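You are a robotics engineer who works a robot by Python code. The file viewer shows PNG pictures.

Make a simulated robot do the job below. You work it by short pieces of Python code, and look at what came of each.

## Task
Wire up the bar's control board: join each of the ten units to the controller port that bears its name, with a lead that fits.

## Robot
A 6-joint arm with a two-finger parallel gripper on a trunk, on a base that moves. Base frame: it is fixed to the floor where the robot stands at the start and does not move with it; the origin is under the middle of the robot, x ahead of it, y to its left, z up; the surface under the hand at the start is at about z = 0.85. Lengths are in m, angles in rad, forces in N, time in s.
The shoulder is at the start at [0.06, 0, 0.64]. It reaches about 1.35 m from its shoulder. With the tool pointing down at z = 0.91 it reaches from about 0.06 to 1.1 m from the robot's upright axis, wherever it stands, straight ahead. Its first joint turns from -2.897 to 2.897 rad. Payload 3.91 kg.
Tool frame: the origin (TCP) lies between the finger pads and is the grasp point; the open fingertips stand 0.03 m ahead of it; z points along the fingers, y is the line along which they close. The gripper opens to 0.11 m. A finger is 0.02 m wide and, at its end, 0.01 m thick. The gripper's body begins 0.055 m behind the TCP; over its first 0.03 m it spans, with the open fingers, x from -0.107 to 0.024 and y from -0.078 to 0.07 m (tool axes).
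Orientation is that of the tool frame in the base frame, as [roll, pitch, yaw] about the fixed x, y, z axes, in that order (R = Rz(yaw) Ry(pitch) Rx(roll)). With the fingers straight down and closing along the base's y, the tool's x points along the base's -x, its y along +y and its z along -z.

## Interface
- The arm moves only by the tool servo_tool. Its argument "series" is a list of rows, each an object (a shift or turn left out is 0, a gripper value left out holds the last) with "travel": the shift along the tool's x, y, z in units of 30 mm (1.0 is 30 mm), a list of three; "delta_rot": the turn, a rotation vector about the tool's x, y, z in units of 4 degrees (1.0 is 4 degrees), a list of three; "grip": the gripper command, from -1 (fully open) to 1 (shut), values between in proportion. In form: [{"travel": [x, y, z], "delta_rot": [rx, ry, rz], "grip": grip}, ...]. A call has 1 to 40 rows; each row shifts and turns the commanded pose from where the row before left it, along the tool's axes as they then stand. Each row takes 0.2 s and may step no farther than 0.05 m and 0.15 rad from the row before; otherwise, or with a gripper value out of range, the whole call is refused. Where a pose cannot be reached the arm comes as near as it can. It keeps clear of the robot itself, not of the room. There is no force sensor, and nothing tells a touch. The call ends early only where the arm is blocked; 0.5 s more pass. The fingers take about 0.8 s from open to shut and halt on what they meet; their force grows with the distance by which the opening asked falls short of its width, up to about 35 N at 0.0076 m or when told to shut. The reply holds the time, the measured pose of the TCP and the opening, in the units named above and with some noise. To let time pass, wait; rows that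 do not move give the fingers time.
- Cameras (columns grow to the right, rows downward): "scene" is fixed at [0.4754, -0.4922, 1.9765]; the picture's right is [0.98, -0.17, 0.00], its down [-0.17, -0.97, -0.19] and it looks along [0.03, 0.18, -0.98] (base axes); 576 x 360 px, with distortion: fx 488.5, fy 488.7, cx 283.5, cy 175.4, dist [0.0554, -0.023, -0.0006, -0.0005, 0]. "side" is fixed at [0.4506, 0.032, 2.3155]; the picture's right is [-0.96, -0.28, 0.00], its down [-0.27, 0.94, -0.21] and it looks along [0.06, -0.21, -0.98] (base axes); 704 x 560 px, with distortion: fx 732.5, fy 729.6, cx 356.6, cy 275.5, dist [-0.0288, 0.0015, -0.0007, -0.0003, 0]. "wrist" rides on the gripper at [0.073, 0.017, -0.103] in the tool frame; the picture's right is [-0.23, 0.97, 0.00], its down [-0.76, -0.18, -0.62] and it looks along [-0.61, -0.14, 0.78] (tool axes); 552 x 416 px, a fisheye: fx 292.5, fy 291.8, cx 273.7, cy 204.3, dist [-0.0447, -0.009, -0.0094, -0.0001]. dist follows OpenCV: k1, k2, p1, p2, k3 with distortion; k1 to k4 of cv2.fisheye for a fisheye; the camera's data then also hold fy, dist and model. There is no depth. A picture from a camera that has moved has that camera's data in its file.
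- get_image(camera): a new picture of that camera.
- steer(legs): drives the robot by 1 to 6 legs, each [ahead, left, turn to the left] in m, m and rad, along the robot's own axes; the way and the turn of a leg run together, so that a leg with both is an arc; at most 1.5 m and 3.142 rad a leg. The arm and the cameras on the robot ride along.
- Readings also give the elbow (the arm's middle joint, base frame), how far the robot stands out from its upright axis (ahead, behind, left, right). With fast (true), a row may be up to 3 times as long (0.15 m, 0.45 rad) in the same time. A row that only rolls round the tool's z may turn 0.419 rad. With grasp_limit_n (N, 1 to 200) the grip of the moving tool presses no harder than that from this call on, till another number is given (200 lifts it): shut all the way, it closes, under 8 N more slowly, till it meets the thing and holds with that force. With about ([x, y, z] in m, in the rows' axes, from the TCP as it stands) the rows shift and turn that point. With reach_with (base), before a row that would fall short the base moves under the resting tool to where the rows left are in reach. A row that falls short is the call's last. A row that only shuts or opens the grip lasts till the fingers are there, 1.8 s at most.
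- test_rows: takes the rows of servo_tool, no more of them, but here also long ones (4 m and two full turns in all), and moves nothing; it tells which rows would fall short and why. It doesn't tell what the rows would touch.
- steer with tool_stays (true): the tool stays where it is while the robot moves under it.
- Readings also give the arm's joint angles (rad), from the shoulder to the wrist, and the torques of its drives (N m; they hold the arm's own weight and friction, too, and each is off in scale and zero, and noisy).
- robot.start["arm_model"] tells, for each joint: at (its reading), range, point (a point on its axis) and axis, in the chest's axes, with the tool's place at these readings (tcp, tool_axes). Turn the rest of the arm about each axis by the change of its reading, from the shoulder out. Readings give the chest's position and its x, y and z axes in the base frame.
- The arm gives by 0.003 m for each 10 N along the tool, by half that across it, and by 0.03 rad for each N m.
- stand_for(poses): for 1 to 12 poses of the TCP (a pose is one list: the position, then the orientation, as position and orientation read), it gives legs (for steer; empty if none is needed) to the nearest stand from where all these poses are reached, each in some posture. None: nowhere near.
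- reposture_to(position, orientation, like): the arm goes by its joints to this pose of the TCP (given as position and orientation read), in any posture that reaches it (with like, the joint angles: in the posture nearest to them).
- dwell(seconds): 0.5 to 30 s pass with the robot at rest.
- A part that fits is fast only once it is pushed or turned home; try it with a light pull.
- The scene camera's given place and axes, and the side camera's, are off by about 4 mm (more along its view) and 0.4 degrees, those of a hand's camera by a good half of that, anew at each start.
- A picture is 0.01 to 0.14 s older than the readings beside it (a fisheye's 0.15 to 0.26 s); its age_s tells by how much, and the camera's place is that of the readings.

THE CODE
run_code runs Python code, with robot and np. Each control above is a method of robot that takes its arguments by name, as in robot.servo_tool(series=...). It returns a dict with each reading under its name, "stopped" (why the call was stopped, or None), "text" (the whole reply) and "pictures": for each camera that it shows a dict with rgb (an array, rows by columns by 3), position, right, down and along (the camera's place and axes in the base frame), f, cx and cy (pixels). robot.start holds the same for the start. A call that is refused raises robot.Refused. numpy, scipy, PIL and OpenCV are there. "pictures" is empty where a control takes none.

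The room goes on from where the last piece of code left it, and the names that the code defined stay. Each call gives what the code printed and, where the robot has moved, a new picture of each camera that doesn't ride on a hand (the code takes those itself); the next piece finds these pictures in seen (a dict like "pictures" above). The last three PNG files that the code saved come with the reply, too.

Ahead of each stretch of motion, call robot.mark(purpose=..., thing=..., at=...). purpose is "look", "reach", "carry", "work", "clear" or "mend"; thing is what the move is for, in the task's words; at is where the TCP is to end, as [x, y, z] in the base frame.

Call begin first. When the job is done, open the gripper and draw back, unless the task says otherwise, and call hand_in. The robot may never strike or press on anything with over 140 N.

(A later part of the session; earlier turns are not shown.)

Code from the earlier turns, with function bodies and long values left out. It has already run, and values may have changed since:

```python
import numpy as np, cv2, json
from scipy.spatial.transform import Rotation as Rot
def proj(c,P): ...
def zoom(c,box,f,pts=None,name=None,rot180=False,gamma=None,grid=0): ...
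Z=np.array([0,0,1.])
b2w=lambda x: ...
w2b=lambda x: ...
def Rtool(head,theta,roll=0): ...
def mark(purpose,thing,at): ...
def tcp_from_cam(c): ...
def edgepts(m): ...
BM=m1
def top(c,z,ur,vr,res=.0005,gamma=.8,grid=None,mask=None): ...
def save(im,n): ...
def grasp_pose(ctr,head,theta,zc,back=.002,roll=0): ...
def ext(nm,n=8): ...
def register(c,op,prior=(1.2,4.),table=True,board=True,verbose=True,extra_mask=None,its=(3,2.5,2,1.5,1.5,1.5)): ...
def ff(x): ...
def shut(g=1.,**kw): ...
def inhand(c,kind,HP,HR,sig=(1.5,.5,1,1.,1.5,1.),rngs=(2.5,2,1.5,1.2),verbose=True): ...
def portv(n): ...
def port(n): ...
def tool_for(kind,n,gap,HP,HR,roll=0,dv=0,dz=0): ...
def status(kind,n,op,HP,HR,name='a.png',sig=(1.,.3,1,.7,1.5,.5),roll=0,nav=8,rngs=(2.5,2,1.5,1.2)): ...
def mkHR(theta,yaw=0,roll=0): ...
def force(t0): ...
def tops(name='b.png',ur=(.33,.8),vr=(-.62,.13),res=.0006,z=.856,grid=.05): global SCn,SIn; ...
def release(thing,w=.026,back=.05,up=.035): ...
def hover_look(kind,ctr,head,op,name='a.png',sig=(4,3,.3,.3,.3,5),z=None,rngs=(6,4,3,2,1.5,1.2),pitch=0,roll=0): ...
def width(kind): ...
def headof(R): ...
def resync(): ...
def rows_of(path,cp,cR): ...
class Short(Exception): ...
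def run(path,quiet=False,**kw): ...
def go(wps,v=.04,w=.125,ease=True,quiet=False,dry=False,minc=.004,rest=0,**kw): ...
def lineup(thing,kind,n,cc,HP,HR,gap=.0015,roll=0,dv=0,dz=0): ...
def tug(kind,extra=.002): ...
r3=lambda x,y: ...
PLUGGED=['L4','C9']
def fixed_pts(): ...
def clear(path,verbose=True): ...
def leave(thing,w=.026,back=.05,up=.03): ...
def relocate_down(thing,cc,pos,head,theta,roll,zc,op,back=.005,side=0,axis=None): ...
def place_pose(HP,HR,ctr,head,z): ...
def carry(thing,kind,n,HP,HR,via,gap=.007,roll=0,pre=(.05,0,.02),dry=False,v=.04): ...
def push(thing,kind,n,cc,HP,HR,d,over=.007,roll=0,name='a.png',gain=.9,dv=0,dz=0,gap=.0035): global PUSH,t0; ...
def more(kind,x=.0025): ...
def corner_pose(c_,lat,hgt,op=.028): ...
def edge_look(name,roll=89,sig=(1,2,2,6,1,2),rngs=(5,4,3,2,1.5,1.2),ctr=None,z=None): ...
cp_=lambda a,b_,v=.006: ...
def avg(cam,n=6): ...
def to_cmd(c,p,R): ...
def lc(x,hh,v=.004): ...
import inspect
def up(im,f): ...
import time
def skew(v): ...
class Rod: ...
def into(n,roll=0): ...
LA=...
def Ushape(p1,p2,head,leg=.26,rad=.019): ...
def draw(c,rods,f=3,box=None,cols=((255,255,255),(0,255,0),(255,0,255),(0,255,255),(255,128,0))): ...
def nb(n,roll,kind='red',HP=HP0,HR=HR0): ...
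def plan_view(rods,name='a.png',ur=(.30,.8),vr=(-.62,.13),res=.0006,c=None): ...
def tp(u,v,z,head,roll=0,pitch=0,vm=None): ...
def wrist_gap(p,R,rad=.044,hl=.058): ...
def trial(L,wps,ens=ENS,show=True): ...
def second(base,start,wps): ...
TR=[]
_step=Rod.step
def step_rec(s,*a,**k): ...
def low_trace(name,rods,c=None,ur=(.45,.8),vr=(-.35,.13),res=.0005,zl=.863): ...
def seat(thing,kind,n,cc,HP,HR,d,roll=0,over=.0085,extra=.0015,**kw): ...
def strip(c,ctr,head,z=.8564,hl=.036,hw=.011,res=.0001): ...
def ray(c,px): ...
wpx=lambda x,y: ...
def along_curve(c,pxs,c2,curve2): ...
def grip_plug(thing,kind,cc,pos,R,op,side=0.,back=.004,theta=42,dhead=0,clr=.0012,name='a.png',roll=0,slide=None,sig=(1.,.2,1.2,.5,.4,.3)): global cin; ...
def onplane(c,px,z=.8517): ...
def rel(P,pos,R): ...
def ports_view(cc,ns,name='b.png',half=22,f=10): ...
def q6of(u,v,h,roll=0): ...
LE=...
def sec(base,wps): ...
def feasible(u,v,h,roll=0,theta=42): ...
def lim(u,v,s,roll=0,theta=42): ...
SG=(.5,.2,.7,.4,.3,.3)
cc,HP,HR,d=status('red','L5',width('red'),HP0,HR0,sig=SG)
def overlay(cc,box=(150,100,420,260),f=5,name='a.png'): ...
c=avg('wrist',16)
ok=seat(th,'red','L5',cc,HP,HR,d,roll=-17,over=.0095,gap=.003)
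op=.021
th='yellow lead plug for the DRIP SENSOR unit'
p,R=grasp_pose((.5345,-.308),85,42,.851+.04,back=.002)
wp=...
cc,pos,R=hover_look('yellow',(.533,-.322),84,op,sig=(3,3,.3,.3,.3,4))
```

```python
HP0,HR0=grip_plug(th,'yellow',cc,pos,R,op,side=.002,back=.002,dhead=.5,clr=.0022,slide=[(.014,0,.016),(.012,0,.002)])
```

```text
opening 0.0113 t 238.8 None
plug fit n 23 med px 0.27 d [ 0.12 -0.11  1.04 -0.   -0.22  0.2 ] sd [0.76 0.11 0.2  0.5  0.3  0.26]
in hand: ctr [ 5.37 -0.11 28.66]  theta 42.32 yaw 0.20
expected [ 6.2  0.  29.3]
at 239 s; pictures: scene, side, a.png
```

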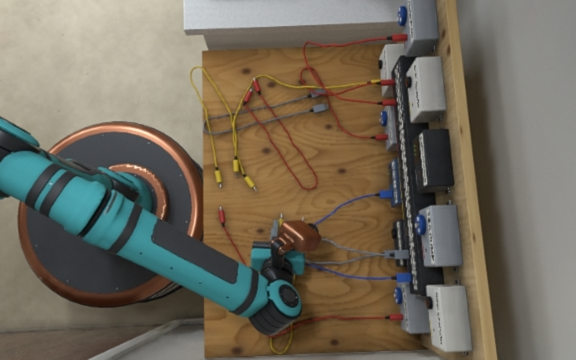

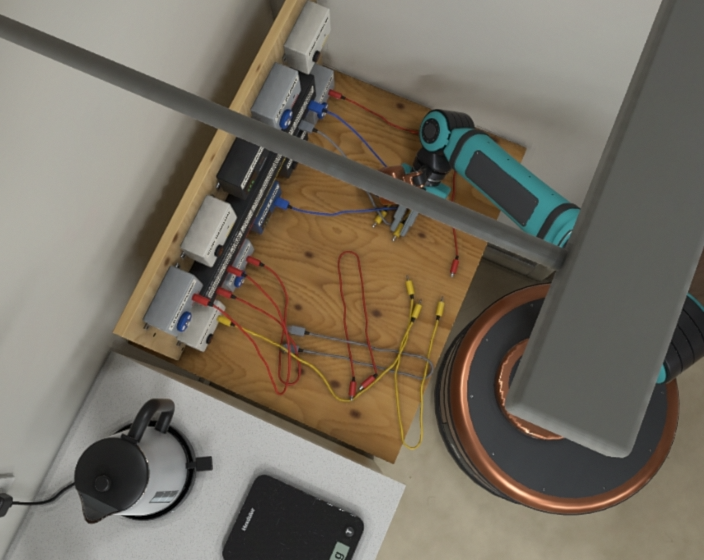

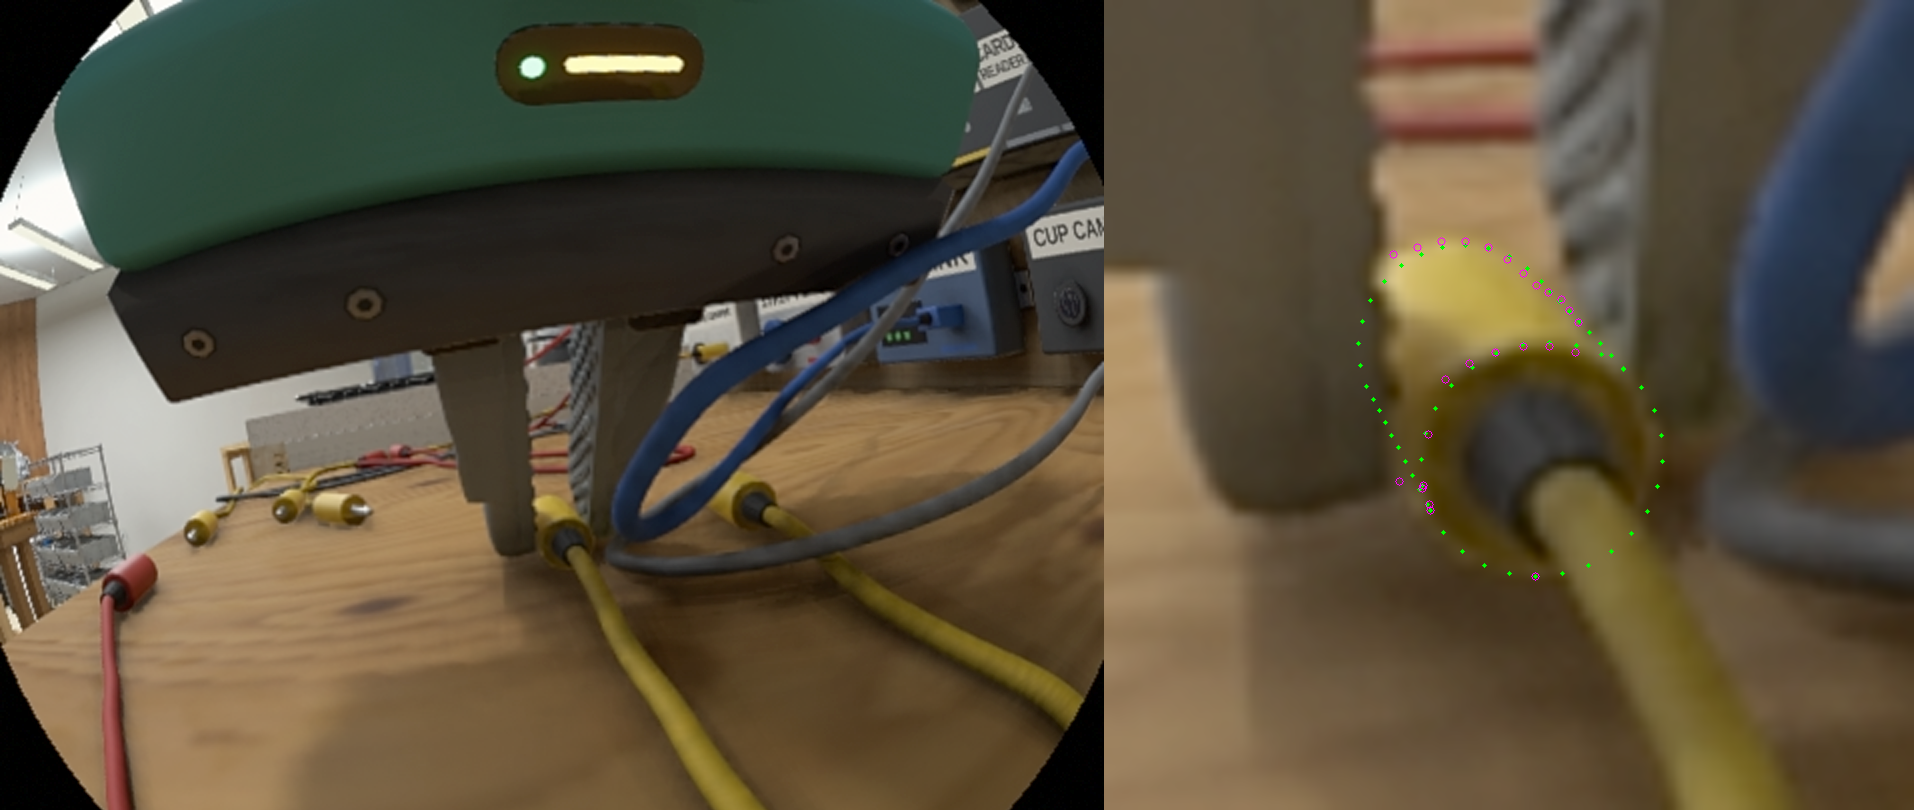

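```python
EH=[dict(Lg=.085,Wp=.3,mu=.4,gj=.25),dict(Lg=.085,Wp=.5,mu=.4,gj=.5),dict(Lg=.095,Wp=.3,mu=.35,gj=.5)]
for via_ in([(.515,-.32,.89,84),(.52,-.35,1.06,55),(.62,-.50,1.15,8,-15)],[(.515,-.315,.89,84),(.53,-.31,1.08,55),(.62,-.48,1.16,8,-15)]):
    for e in EH:
        TR.clear(); o=trial(LE,via_+into('U5',-17),[e]); T_=np.array(TR); k=T_[:,:,1].min(1).argmax()
        print('   rightmost point comes in to v',T_[k,:,1].min().round(3),'tip then',T_[k,15].round(3),'free plug v max',T_[:,-2,1].max().round(3))
```

```text
0.573 -0.328 z0.856 h93  tips [[0.68, -0.57, 0.89]]
   rightmost point comes in to v -0.51 tip then [ 0.417 -0.495  0.867] free plug v max -0.352
0.578 -0.330 z0.855 h91  tips [[0.67, -0.58, 0.89]]
   rightmost point comes in to v -0.51 tip then [ 0.417 -0.499  0.872] free plug v max -0.353
0.578 -0.327 z0.856 h109  tips [[0.66, -0.58, 0.89]]
   rightmost point comes in to v -0.507 tip then [ 0.408 -0.5    0.871] free plug v max -0.35
0.576 -0.326 z0.856 h92  tips [[0.68, -0.57, 0.89]]
   rightmost point comes in to v -0.455 tip then [ 0.407 -0.418  0.875] free plug v max -0.35
0.579 -0.329 z0.855 h91  tips [[0.67, -0.58, 0.89]]
   rightmost point comes in to v -0.456 tip then [ 0.405 -0.418  0.874] free plug v max -0.353
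0.586 -0.323 z0.856 h106  tips [[0.66, -0.58, 0.89]]
   rightmost point comes in to v -0.453 tip then [ 0.391 -0.434  0.889] free plug v max -0.346
at 239 s; pictures: none, as the robot has not moved
```

```python
via_=[(.52,-.32,.89,84),(.55,-.335,1.07,78),(.63,-.41,1.17,35,-12),(.675,-.51,1.16,4,-17)]
for e in EH:
    TR.clear(); o=trial(LE,via_+into('U5',-17)[1:],[e]); T_=np.array(TR); k=T_[:,:,1].min(1).argmax(); lo=T_[T_[:,:,2]<.862]
    print('   rightmost point comes in to v',T_[k,:,1].min().round(3),'tip then',T_[k,15].round(3),'lowest u on table',lo[:,0].min().round(3))
via=[tp(*via_[0],vm=.025)]+[tp(*w_) for w_ in via_[1:3]]
carry(th,'yellow','U5',HP0,HR0,via,gap=.007,roll=-17,pre=(.06,.012,.035),v=.04,dry=True)
```

```text
0.576 -0.327 z0.856 h93  tips [[0.68, -0.57, 0.89]]
   rightmost point comes in to v -0.492 tip then [ 0.432 -0.478  0.893] lowest u on table 0.444
0.578 -0.329 z0.855 h92  tips [[0.67, -0.58, 0.89]]
   rightmost point comes in to v -0.497 tip then [ 0.429 -0.482  0.893] lowest u on table 0.445
0.579 -0.323 z0.856 h108  tips [[0.66, -0.58, 0.89]]
   rightmost point comes in to v -0.515 tip then [ 0.437 -0.507  0.894] lowest u on table 0.454
rows 25 max dq 0.14 min|q6| 0.72 bad 0 q end [ 0.61  0.    0.    1.58  0.25  0.72 -0.72]
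clear wall 0.032 table 0.033 face 0.040 counter 0.466 plugs/knobs 0.088
every row is in reach
at 239 s; pictures: scene, side
```

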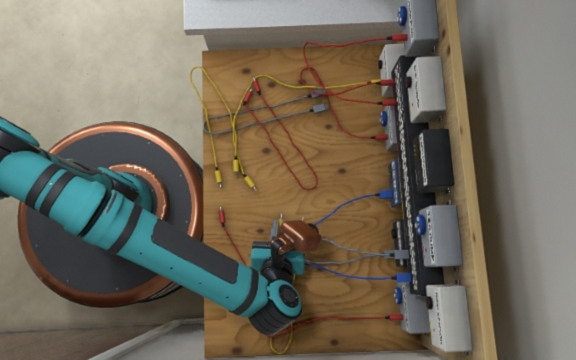

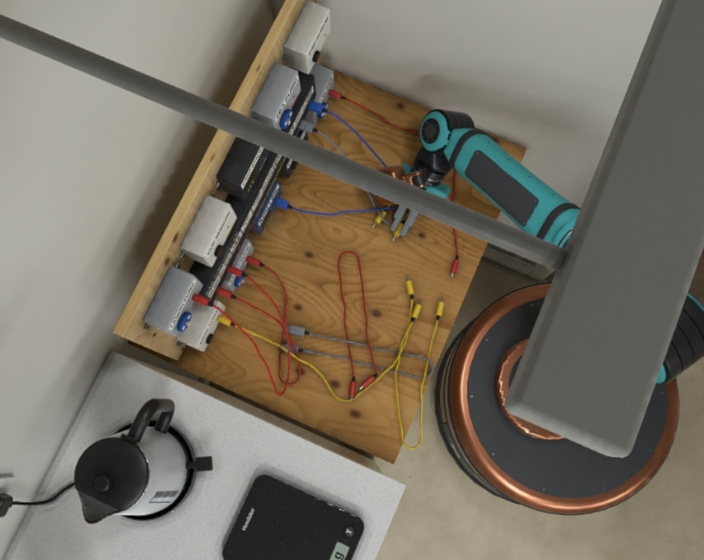

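```python
via=[tp(.52,-.315,.89,84,vm=.025),tp(.55,-.315,1.07,78),tp(.63,-.40,1.17,35,-12)]
BIAS=np.array([.0,.0008,0])
carry(th,'yellow','U5',HP0,HR0,via,gap=.007,roll=-17,pre=(.06,.012,.035),v=.04)
cc,HP,HR,d=status('yellow','U5',width('yellow'),HP0,HR0,sig=SG); tops('b.png',ur=(.33,.8),vr=(-.62,-.2),res=.0006)
```

```text
rows 25 max dq 0.14 min|q6| 0.71 bad 0 q end [ 0.61  0.    0.    1.58  0.25  0.71 -0.72]
clear wall 0.031 table 0.033 face 0.040 counter 0.461 plugs/knobs 0.087
t 243.9 tcp(b) [ 0.7293 -0.5221  1.1437] err mm [-0.1  0.3  2.9] rot mrad [-2.8 -2.7 -1.7] open 0.0113
reg edges 149 med 0.068  dp [-0.77 -0.36 -1.54] dr [ 1.1 -4.8  0.1] sd [0.39 0.48 0.32 1.23 2.   1.94]
plug fit n 27 med px 0.17 d [ 0.44  0.42  0.   -0.    0.15  0.02] sd [0.44 0.08 0.13 0.4  0.21 0.23]
in hand: ctr [ 5.07  0.31 28.98]  theta 42.17 yaw 0.22
tip - port mm [-7.11  1.68  0.58] | uvz [ 0.7469 -0.5269  1.119 ] head 0.0 pitch 0.4 roll -17.1
cam-implied - cmd [-0.79  2.1   0.29] [ -2.  -10.3   0.9] cam in measured tool [ 0.0756  0.0193 -0.1016]
at 254 s; pictures: scene, side, a.png, b.png
```

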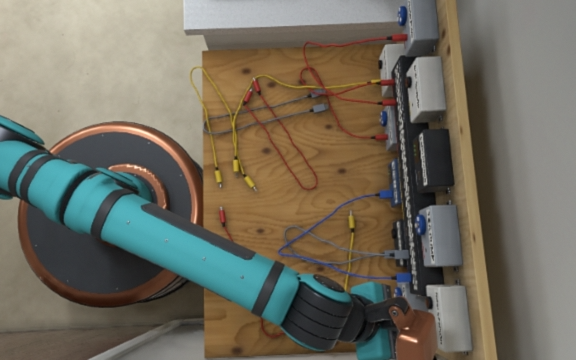

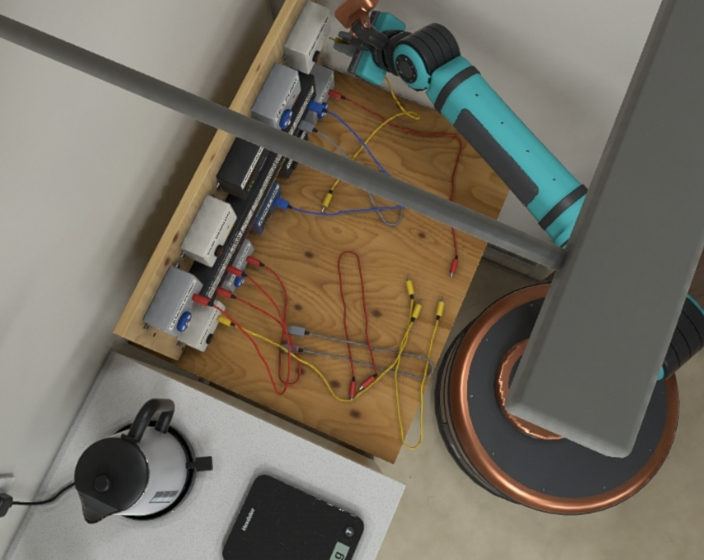

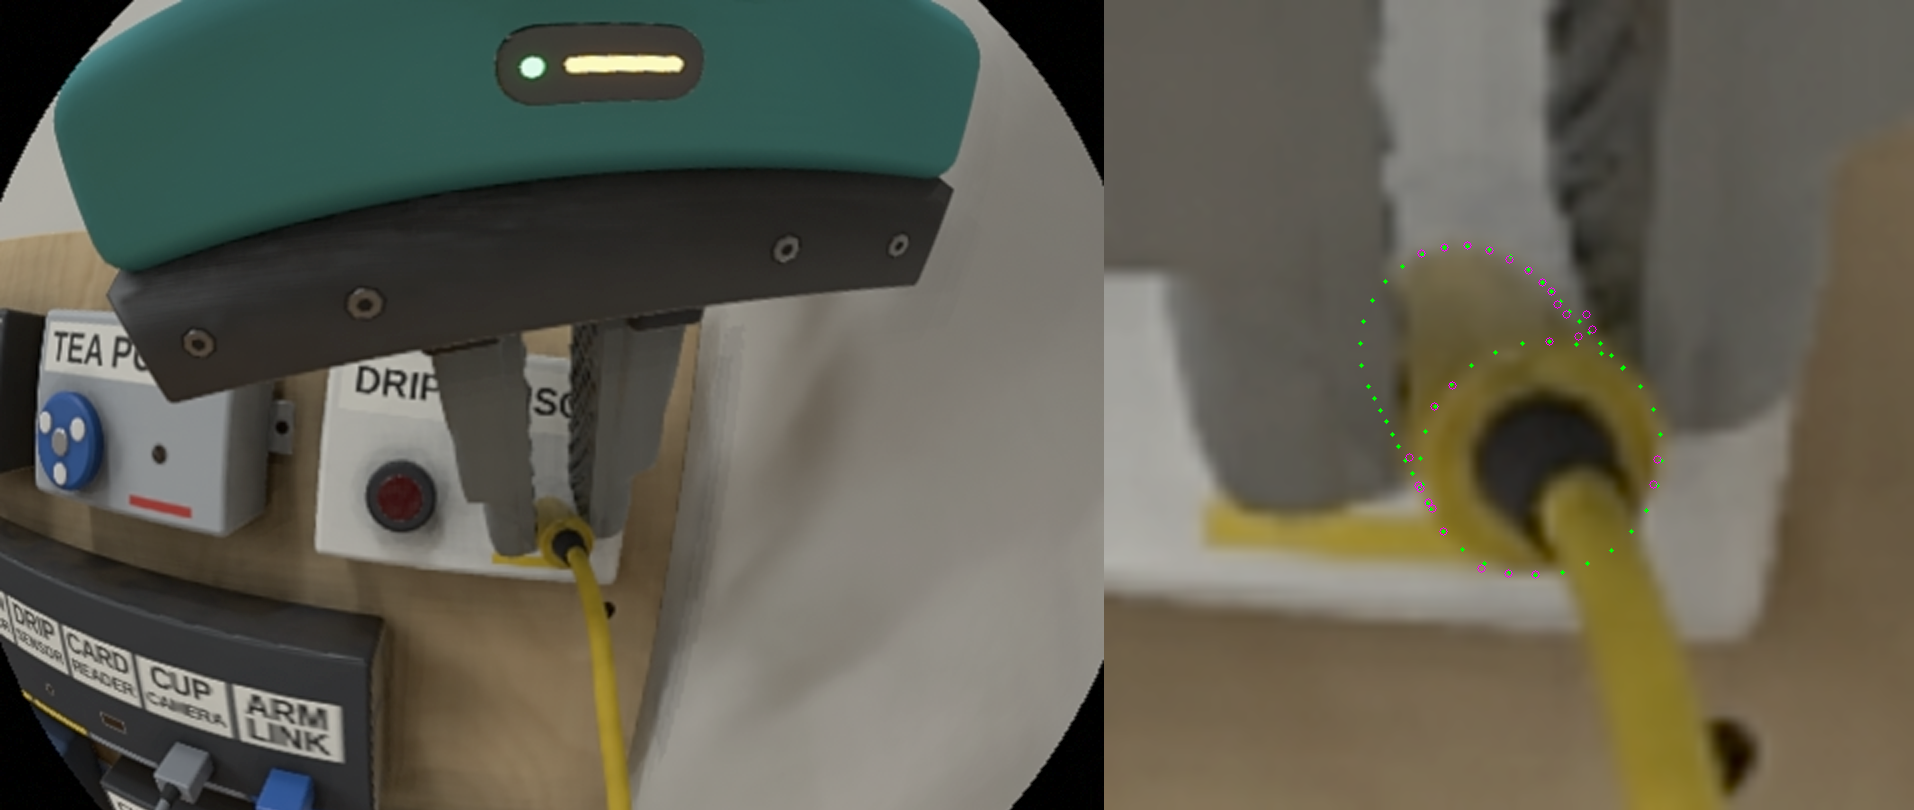

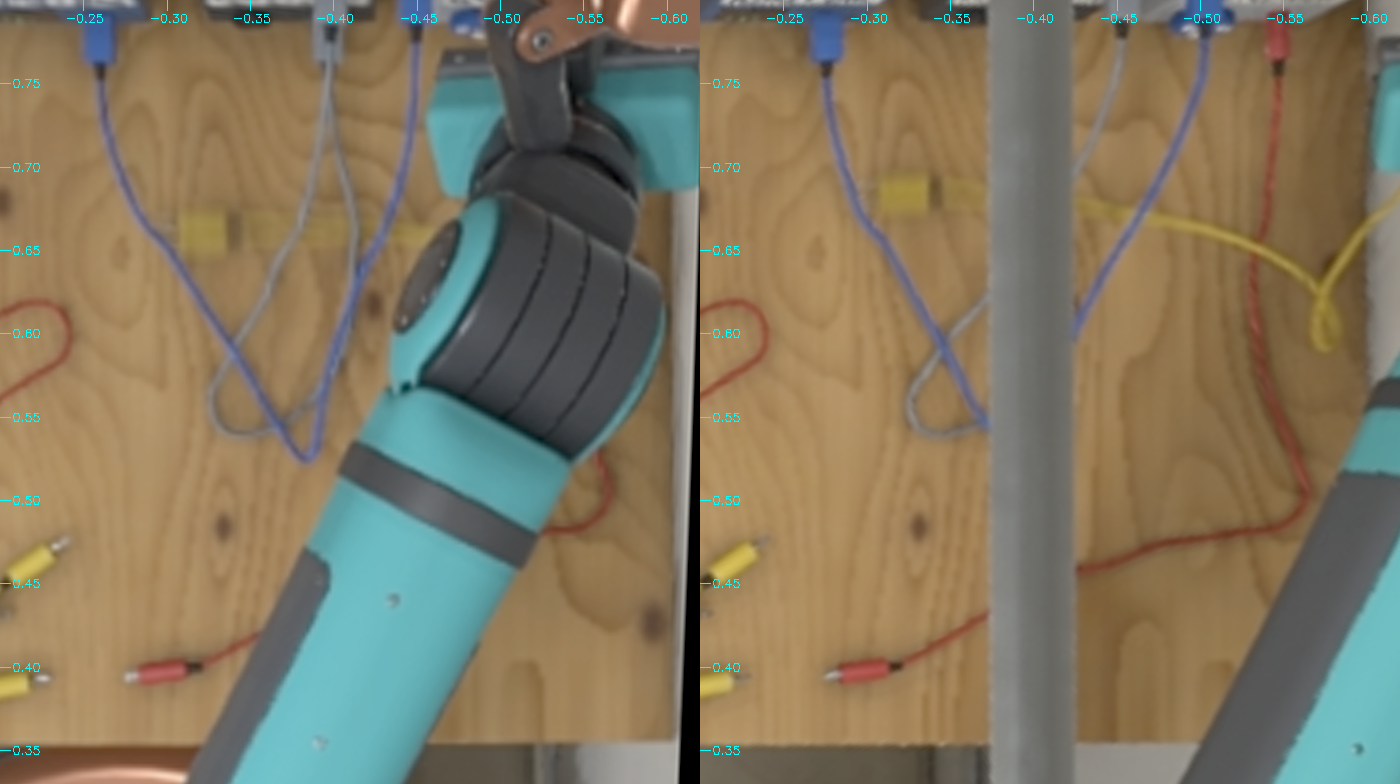

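```python
ims=[]
for k in range(3):
    SCn=ext('scene',3); SIn=ext('side',3); ims.append(np.hstack([top(c_,.856,(.55,.8),(-.62,-.22),.0007,.7,grid=.05) for c_ in(SCn,SIn)])); time.sleep(.5)
save(np.vstack(ims),'b.png')
```

```text
at 264 s; pictures: b.png
```

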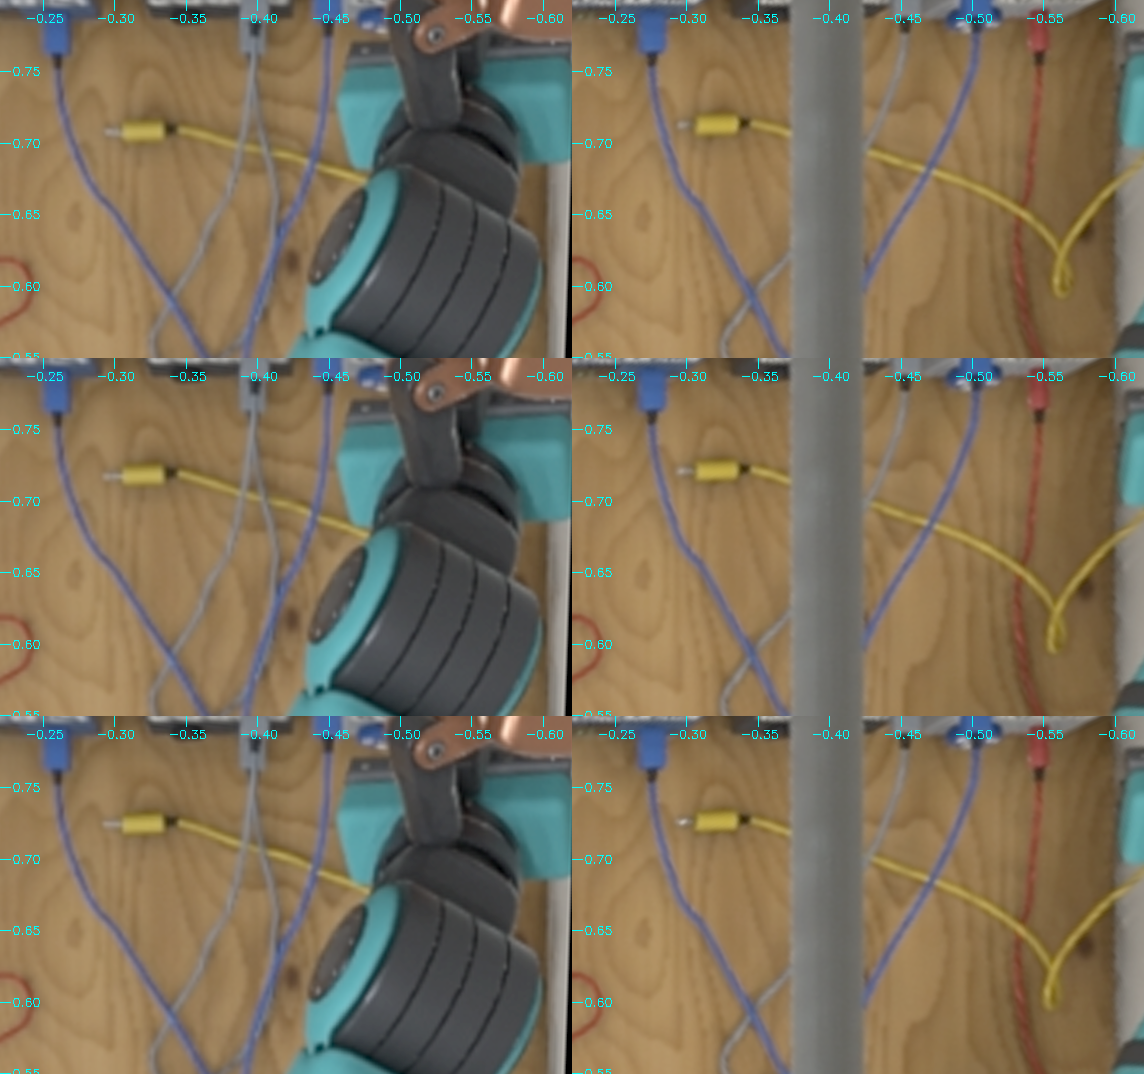

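```python
def settle(r,k):
    p1,h1,r1=r.pose
    for _ in range(k): r.step(p1,Rot.from_euler('ZX',[h1,r1],degrees=True).as_matrix(),its=8)
def mk(L,tw=None,**e):
    r=Rod(L,**e); K=np.tile(r.k,(r.n-1,1))
    if tw is not None: K[-1,0]*=tw; K[0,0]*=tw
    r.k=K; r.kb=float(K[3,1]); return r
import textwrap
src=textwrap.dedent(inspect.getsource(_step)).replace('K=(Rn*s.k)@','K=(Rn*(s.k if s.k.ndim==1 else s.k[:,None,:]))@').replace('s.k[1]*.03','s.k.max()*.01')
exec(src,globals()); _step=step
pathE=[(.52,-.315,.89,84),(.55,-.315,1.07,78),(.63,-.40,1.17,35,-12),(.687,-.517,1.153,0,-17),(.747,-.527,1.119,0,-17)]
pathA=[(.683,-.191,.915,-85),(.635,-.125,1.045,-30)]+into('C1')
t1=time.time(); keep={}
for nm,e in dict(a=dict(Lg=.085,Wp=.3,mu=.4,gj=.5,tw=.002),b=dict(Lg=.095,Wp=.3,mu=.4,gj=.5,tw=.002),c=dict(Lg=.095,Wp=.3,mu=.4,gj=.02)).items():
    r=mk(LE,**e); r.grab(); r.move(pathE); o0=r.other(); settle(r,60); keep[nm]=r
    r2=mk(LA,**e); r2.grab(); r2.move(pathA); settle(r2,40); print(nm,'E',o0,r.other(),r.X[15].round(3),'A',r2.other(),r2.X[15].round(2))
print(time.time()-t1)
```

```text
a E [ 0.645 -0.339  0.856 74.     0.   ] [  0.62   -0.338   0.856 103.      0.   ] [ 0.688 -0.603  0.894] A [  0.768  -0.191   0.856 -69.      1.   ] [0.63 0.06 0.85]
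b E [ 0.696 -0.359  0.856 67.     0.   ] [ 0.702 -0.358  0.856 73.     0.   ] [ 0.601 -0.603  0.912] A [  0.734  -0.194   0.856 -68.      1.   ] [0.61 0.06 0.85]
c E [ 0.652 -0.327  0.856 63.     0.   ] [ 0.636 -0.316  0.856 79.     0.   ] [ 0.643 -0.577  0.895] A [  0.748  -0.194   0.856 -60.      0.   ] [0.61 0.05 0.85]
17.566532373428345
at 264 s; pictures: none, as the robot has not moved
```

```python
r=mk(LE,Lg=.105,Wp=.3,mu=.4,gj=.5,tw=.002); r.grab(); r.move(pathE); settle(r,40); keep['d']=r; print(r.other())
def run_from(rs,wps,k=30):
    out=[]
    for r in rs:
        r=r.copy(); log=[]
        for w_ in wps:
            r.move([w_]); log.append('(%.2f %.2f z%.2f h%d)'%tuple(r.other()[:4]))
        settle(r,k); print(' '.join(log[:-2]),'->',r.other(),'tip',r.X[15].round(2)); out.append(r)
    return out
t1=time.time(); RS=[keep['a'],keep['b'],keep['d']]
o1=run_from(RS,[(.60,-.52,1.18,0,-15),(.42,-.50,1.33,0,-10),(.50,-.33,1.27,0),(.62,-.31,1.08,0)]+into('C7'))
o2=run_from(RS,[(.60,-.52,1.18,0,-15),(.45,-.50,1.38,0,-10),(.48,-.36,1.34,0),(.58,-.28,1.10,0)]+into('C7'))
print(time.time()-t1); plan_view(o1+o2,c=SIn)
```

```text
[ 0.741 -0.412  0.855 62.     0.   ]
(0.63 -0.34 z0.84 h79) (0.50 -0.45 z0.84 h29) (0.49 -0.41 z0.85 h-44) (0.54 -0.16 z0.86 h71) (0.53 -0.16 z0.86 h74) -> [ 0.511 -0.158  0.856 94.     0.   ] tip [ 0.59 -0.42  0.85]
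(0.69 -0.36 z0.85 h52) (0.49 -0.48 z0.87 h21) (0.49 -0.46 z0.86 h-69) (0.52 -0.45 z0.86 h-82) (0.51 -0.45 z0.86 h-86) -> [  0.529  -0.454   0.856 -97.      0.   ] tip [ 0.59 -0.18  0.85]
(0.72 -0.40 z0.86 h34) (0.49 -0.50 z0.85 h11) (0.48 -0.48 z0.86 h-68) (0.47 -0.48 z0.86 h-94) (0.48 -0.48 z0.86 h-98) -> [   0.49    -0.482    0.856 -111.       1.   ] tip [ 0.56 -0.21  0.85]
(0.63 -0.34 z0.84 h79) (0.47 -0.48 z0.86 h26) (0.45 -0.47 z0.86 h-84) (0.52 -0.47 z0.86 h-76) (0.52 -0.47 z0.86 h-79) -> [  0.515  -0.471   0.856 -90.      0.   ] tip [ 0.57 -0.2   0.85]
(0.69 -0.36 z0.85 h52) (0.44 -0.50 z0.86 h29) (0.43 -0.48 z0.87 h-88) (0.45 -0.48 z0.86 h-94) (0.46 -0.48 z0.86 h-98) -> [   0.464   -0.482    0.856 -113.       1.   ] tip [ 0.56 -0.22  0.85]
(0.72 -0.40 z0.86 h34) (0.40 -0.51 z0.87 h107) (0.39 -0.47 z0.85 h-103) (0.39 -0.46 z0.86 h-115) (0.40 -0.46 z0.86 h-118) -> [   0.406   -0.461    0.856 -132.       1.   ] tip [ 0.56 -0.23  0.85]
41.73434662818909
at 264 s; pictures: a.png
```

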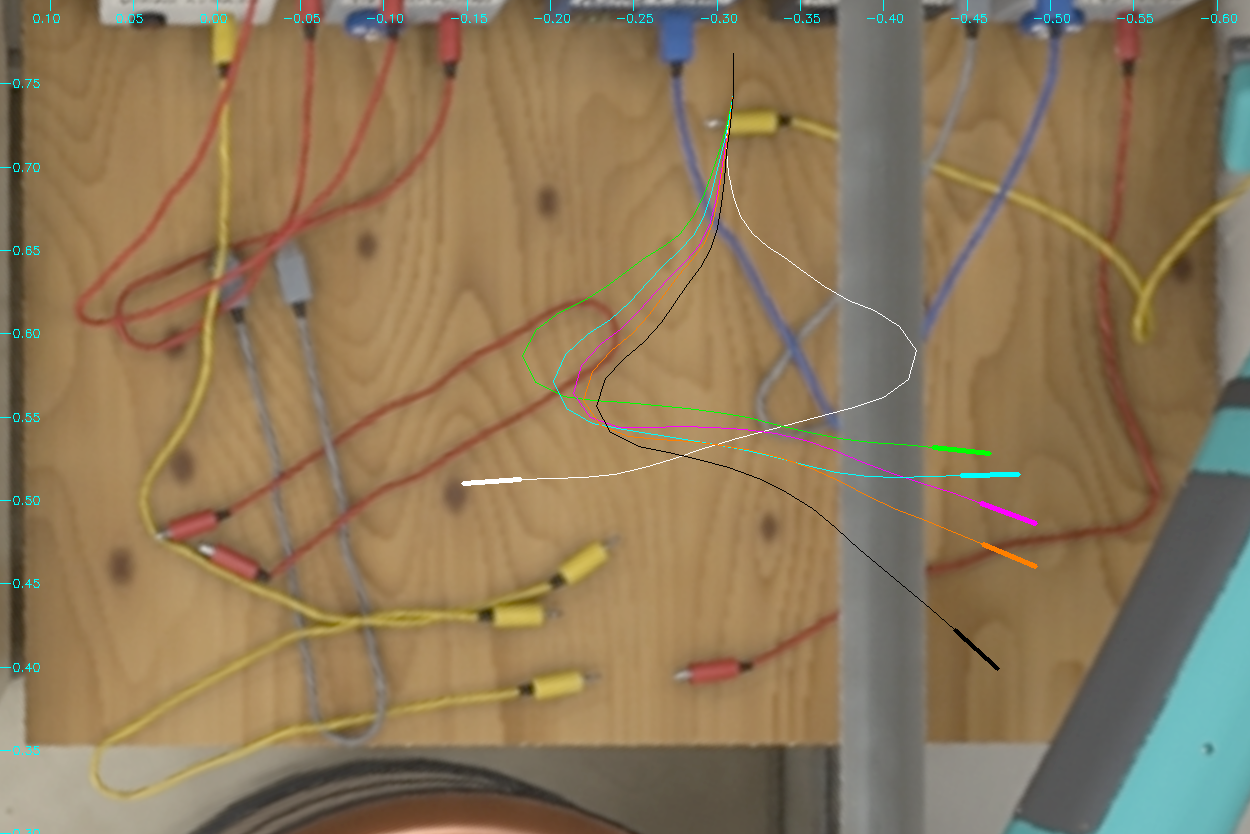

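```python
wp=[tp(.68,-.525,1.135,0,-17,vm=.03),tp(.59,-.515,1.19,0,-15),tp(.435,-.50,1.325,0,-11)]
mark('mend','yellow DRIP SENSOR lead whose free plug rolled to the board',wp[-1][0])
go(wp,v=.035,rest=1)
SCn=ext('scene',3); SIn=ext('side',3); save(np.hstack([top(c_,.856,(.33,.8),(-.62,-.2),.0006,.7,grid=.05) for c_ in(SCn,SIn)]),'b.png')
```

```text
rows 15 max dq 0.07 min|q6| 0.72 bad 0 q end [ 1.01 -0.32  0.    1.47  0.52  1.31 -0.91]
clear wall 0.031 table 0.284 face 0.042 counter 0.537 plugs/knobs 0.089
t 269.0 tcp(b) [ 0.4153 -0.4925  1.3484] err mm [-2.1  2.9  0.6] rot mrad [-12.8  -7.   -2.6] open 0.0113
at 270 s; pictures: scene, side, b.png
```

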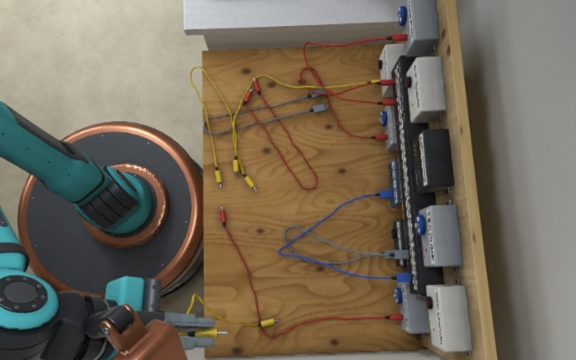

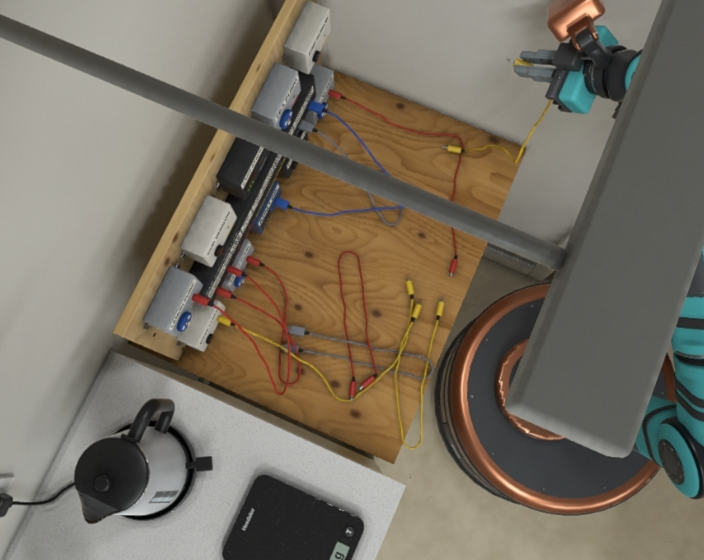

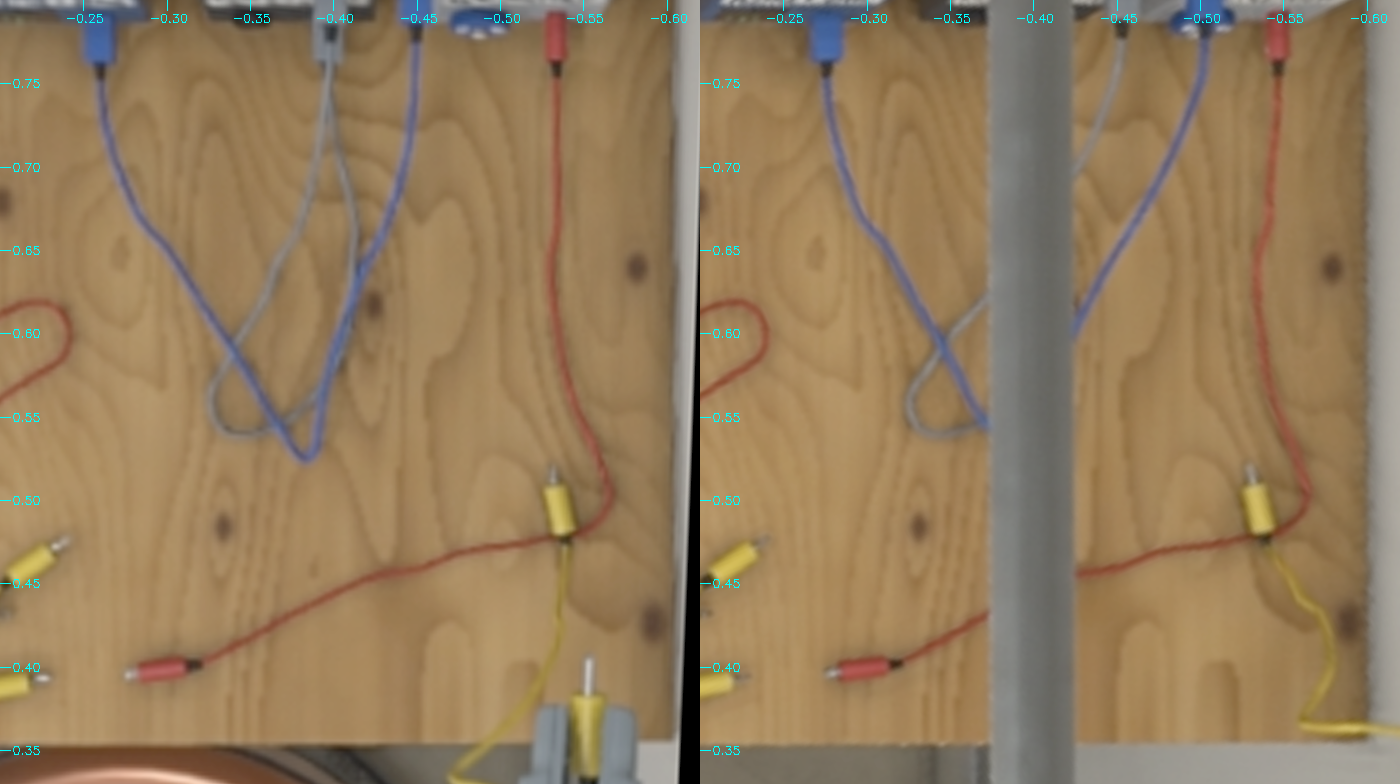

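```python
t1=time.time(); AP_=[]
for r in RS[1:]:
    r=r.copy(); r.move([(.59,-.535,1.19,0,-15),(.435,-.535,1.325,0,-11)]); r.move([(.435,-.50,1.325,0,-11)]); print(r.other()); AP_.append(r)
o1=run_from(AP_,[(.54,-.36,1.31,0),(.63,-.30,1.10,0)]+into('C7'),20)
o2=run_from(AP_,[(.60,-.36,1.33,0),(.65,-.30,1.10,0)]+into('C7'),20)
o3=run_from(AP_,[(.58,-.28,1.29,0),(.64,-.28,1.10,0)]+into('C7'),20)
print(time.time()-t1); plan_view(o1+o2+o3,c=SIn)
```

```text
[  0.493  -0.502   0.862  11.    -54.   ]
[  0.481  -0.516   0.846   1.    -64.   ]
(0.49 -0.48 z0.84 h-79) (0.53 -0.47 z0.86 h-84) (0.52 -0.47 z0.86 h-88) -> [  0.539  -0.471   0.856 -94.      0.   ] tip [ 0.58 -0.2   0.85]
(0.47 -0.48 z0.87 h-85) (0.47 -0.47 z0.86 h-104) (0.47 -0.47 z0.86 h-107) -> [   0.488   -0.478    0.856 -112.       1.   ] tip [ 0.57 -0.21  0.85]
(0.50 -0.48 z0.87 h-109) (0.54 -0.53 z0.86 h-94) (0.53 -0.53 z0.86 h-94) -> [  0.541  -0.526   0.856 -96.      0.   ] tip [ 0.54 -0.26  0.87]
(0.48 -0.48 z0.87 h-116) (0.48 -0.47 z0.86 h-115) (0.48 -0.46 z0.86 h-115) -> [   0.487   -0.467    0.856 -116.       0.   ] tip [ 0.57 -0.21  0.87]
(0.49 -0.46 z0.84 h-96) (0.49 -0.45 z0.86 h-104) (0.49 -0.45 z0.86 h-106) -> [   0.497   -0.45     0.856 -110.       0.   ] tip [ 0.58 -0.19  0.87]
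(0.48 -0.45 z0.86 h-97) (0.48 -0.44 z0.86 h-107) (0.48 -0.44 z0.86 h-109) -> [   0.497   -0.444    0.856 -113.       1.   ] tip [ 0.59 -0.18  0.85]
22.682154178619385
at 270 s; pictures: a.png
```

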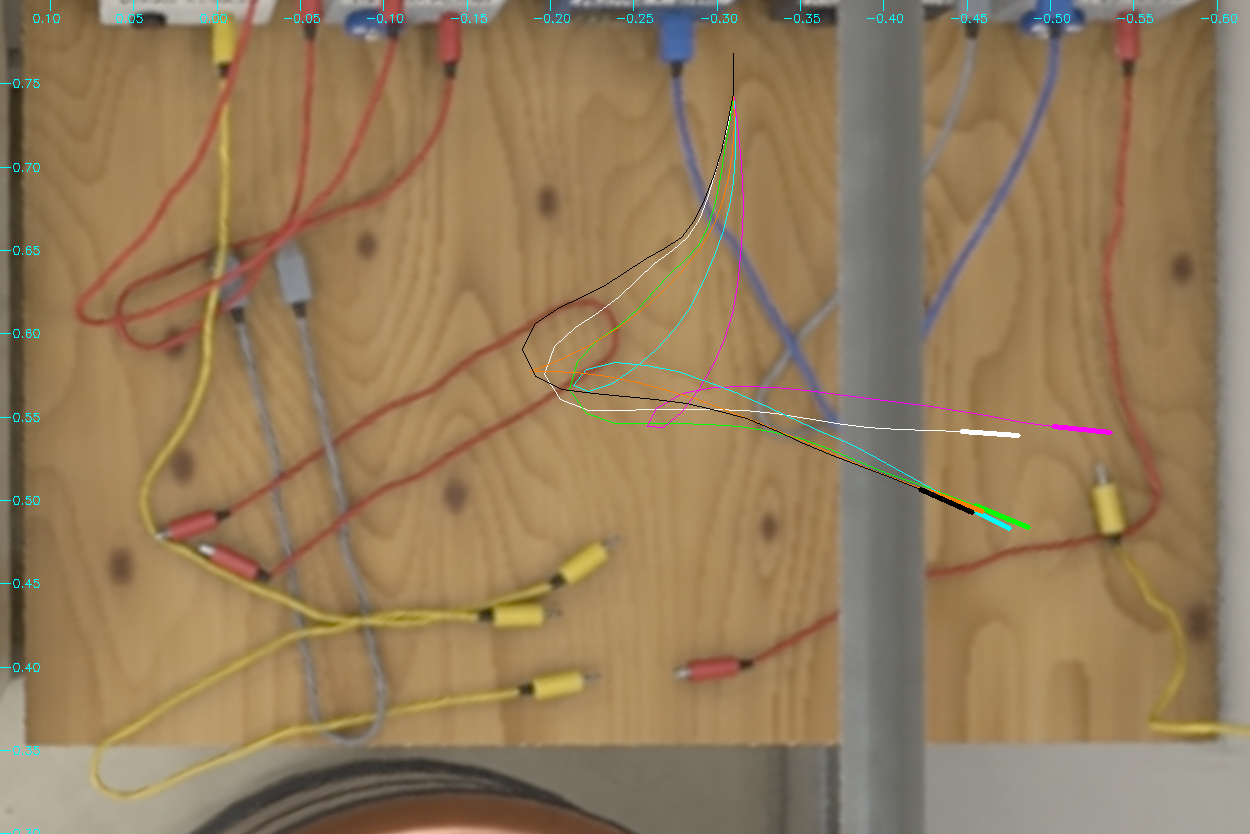

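```python
th='yellow lead plug for the DRIP SENSOR port'; BIAS=np.array([0,.0012,0.])
HP0,HR0=HP,HR
carry(th,'yellow','C7',HP0,HR0,[tp(.58,-.295,1.30,0),tp(.64,-.29,1.10,0)],gap=.006,v=.036)
cc,HP,HR,d=status('yellow','C7',width('yellow'),HP0,HR0,sig=SG)
def tops2(ur=(.33,.8),vr=(-.62,-.15),res=.0006,name='b.png',n=4):
    global SCn,SIn
    SCn=ext('scene',n); SIn=ext('side',n); save(np.hstack([top(c_,.856,ur,vr,res,.7,grid=.05) for c_ in(SCn,SIn)]),name)
tops2()
```

```text
rows 23 max dq 0.10 min|q6| 0.53 bad 0 q end [ 0.33 -0.09  0.    1.89  0.28  0.53 -0.37]
clear wall 0.045 table 0.169 face 0.040 counter 0.358 plugs/knobs 0.028
t 274.5 tcp(b) [ 0.7322 -0.3113  1.0176] err mm [ 2.3  0.2 -0.6] rot mrad [-11.1  -4.3  -1.2] open 0.0113
reg edges 559 med 0.064  dp [ 0.85 -0.95 -2.27] dr [0.4 0.  0.2] sd [0.05 0.07 0.1  0.14 0.55 0.28]
plug fit n 27 med px 0.17 d [-0.28  0.01  0.18  0.   -0.42 -0.44] sd [0.44 0.09 0.12 0.4  0.21 0.24]
in hand: ctr [ 5.12  0.32 28.65]  theta 42.59 yaw -0.22
tip - port mm [-4.13 -1.39 -0.97] | uvz [ 0.7499 -0.3112  0.9936] head -0.5 pitch 0.8 roll -0.7
cam-implied - cmd [ 1.99  0.32 -1.7 ] [-11.7  -7.2  -1. ] cam in measured tool [ 0.0742  0.0171 -0.1023]
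at 275 s; pictures: scene, side, a.png, b.png
```

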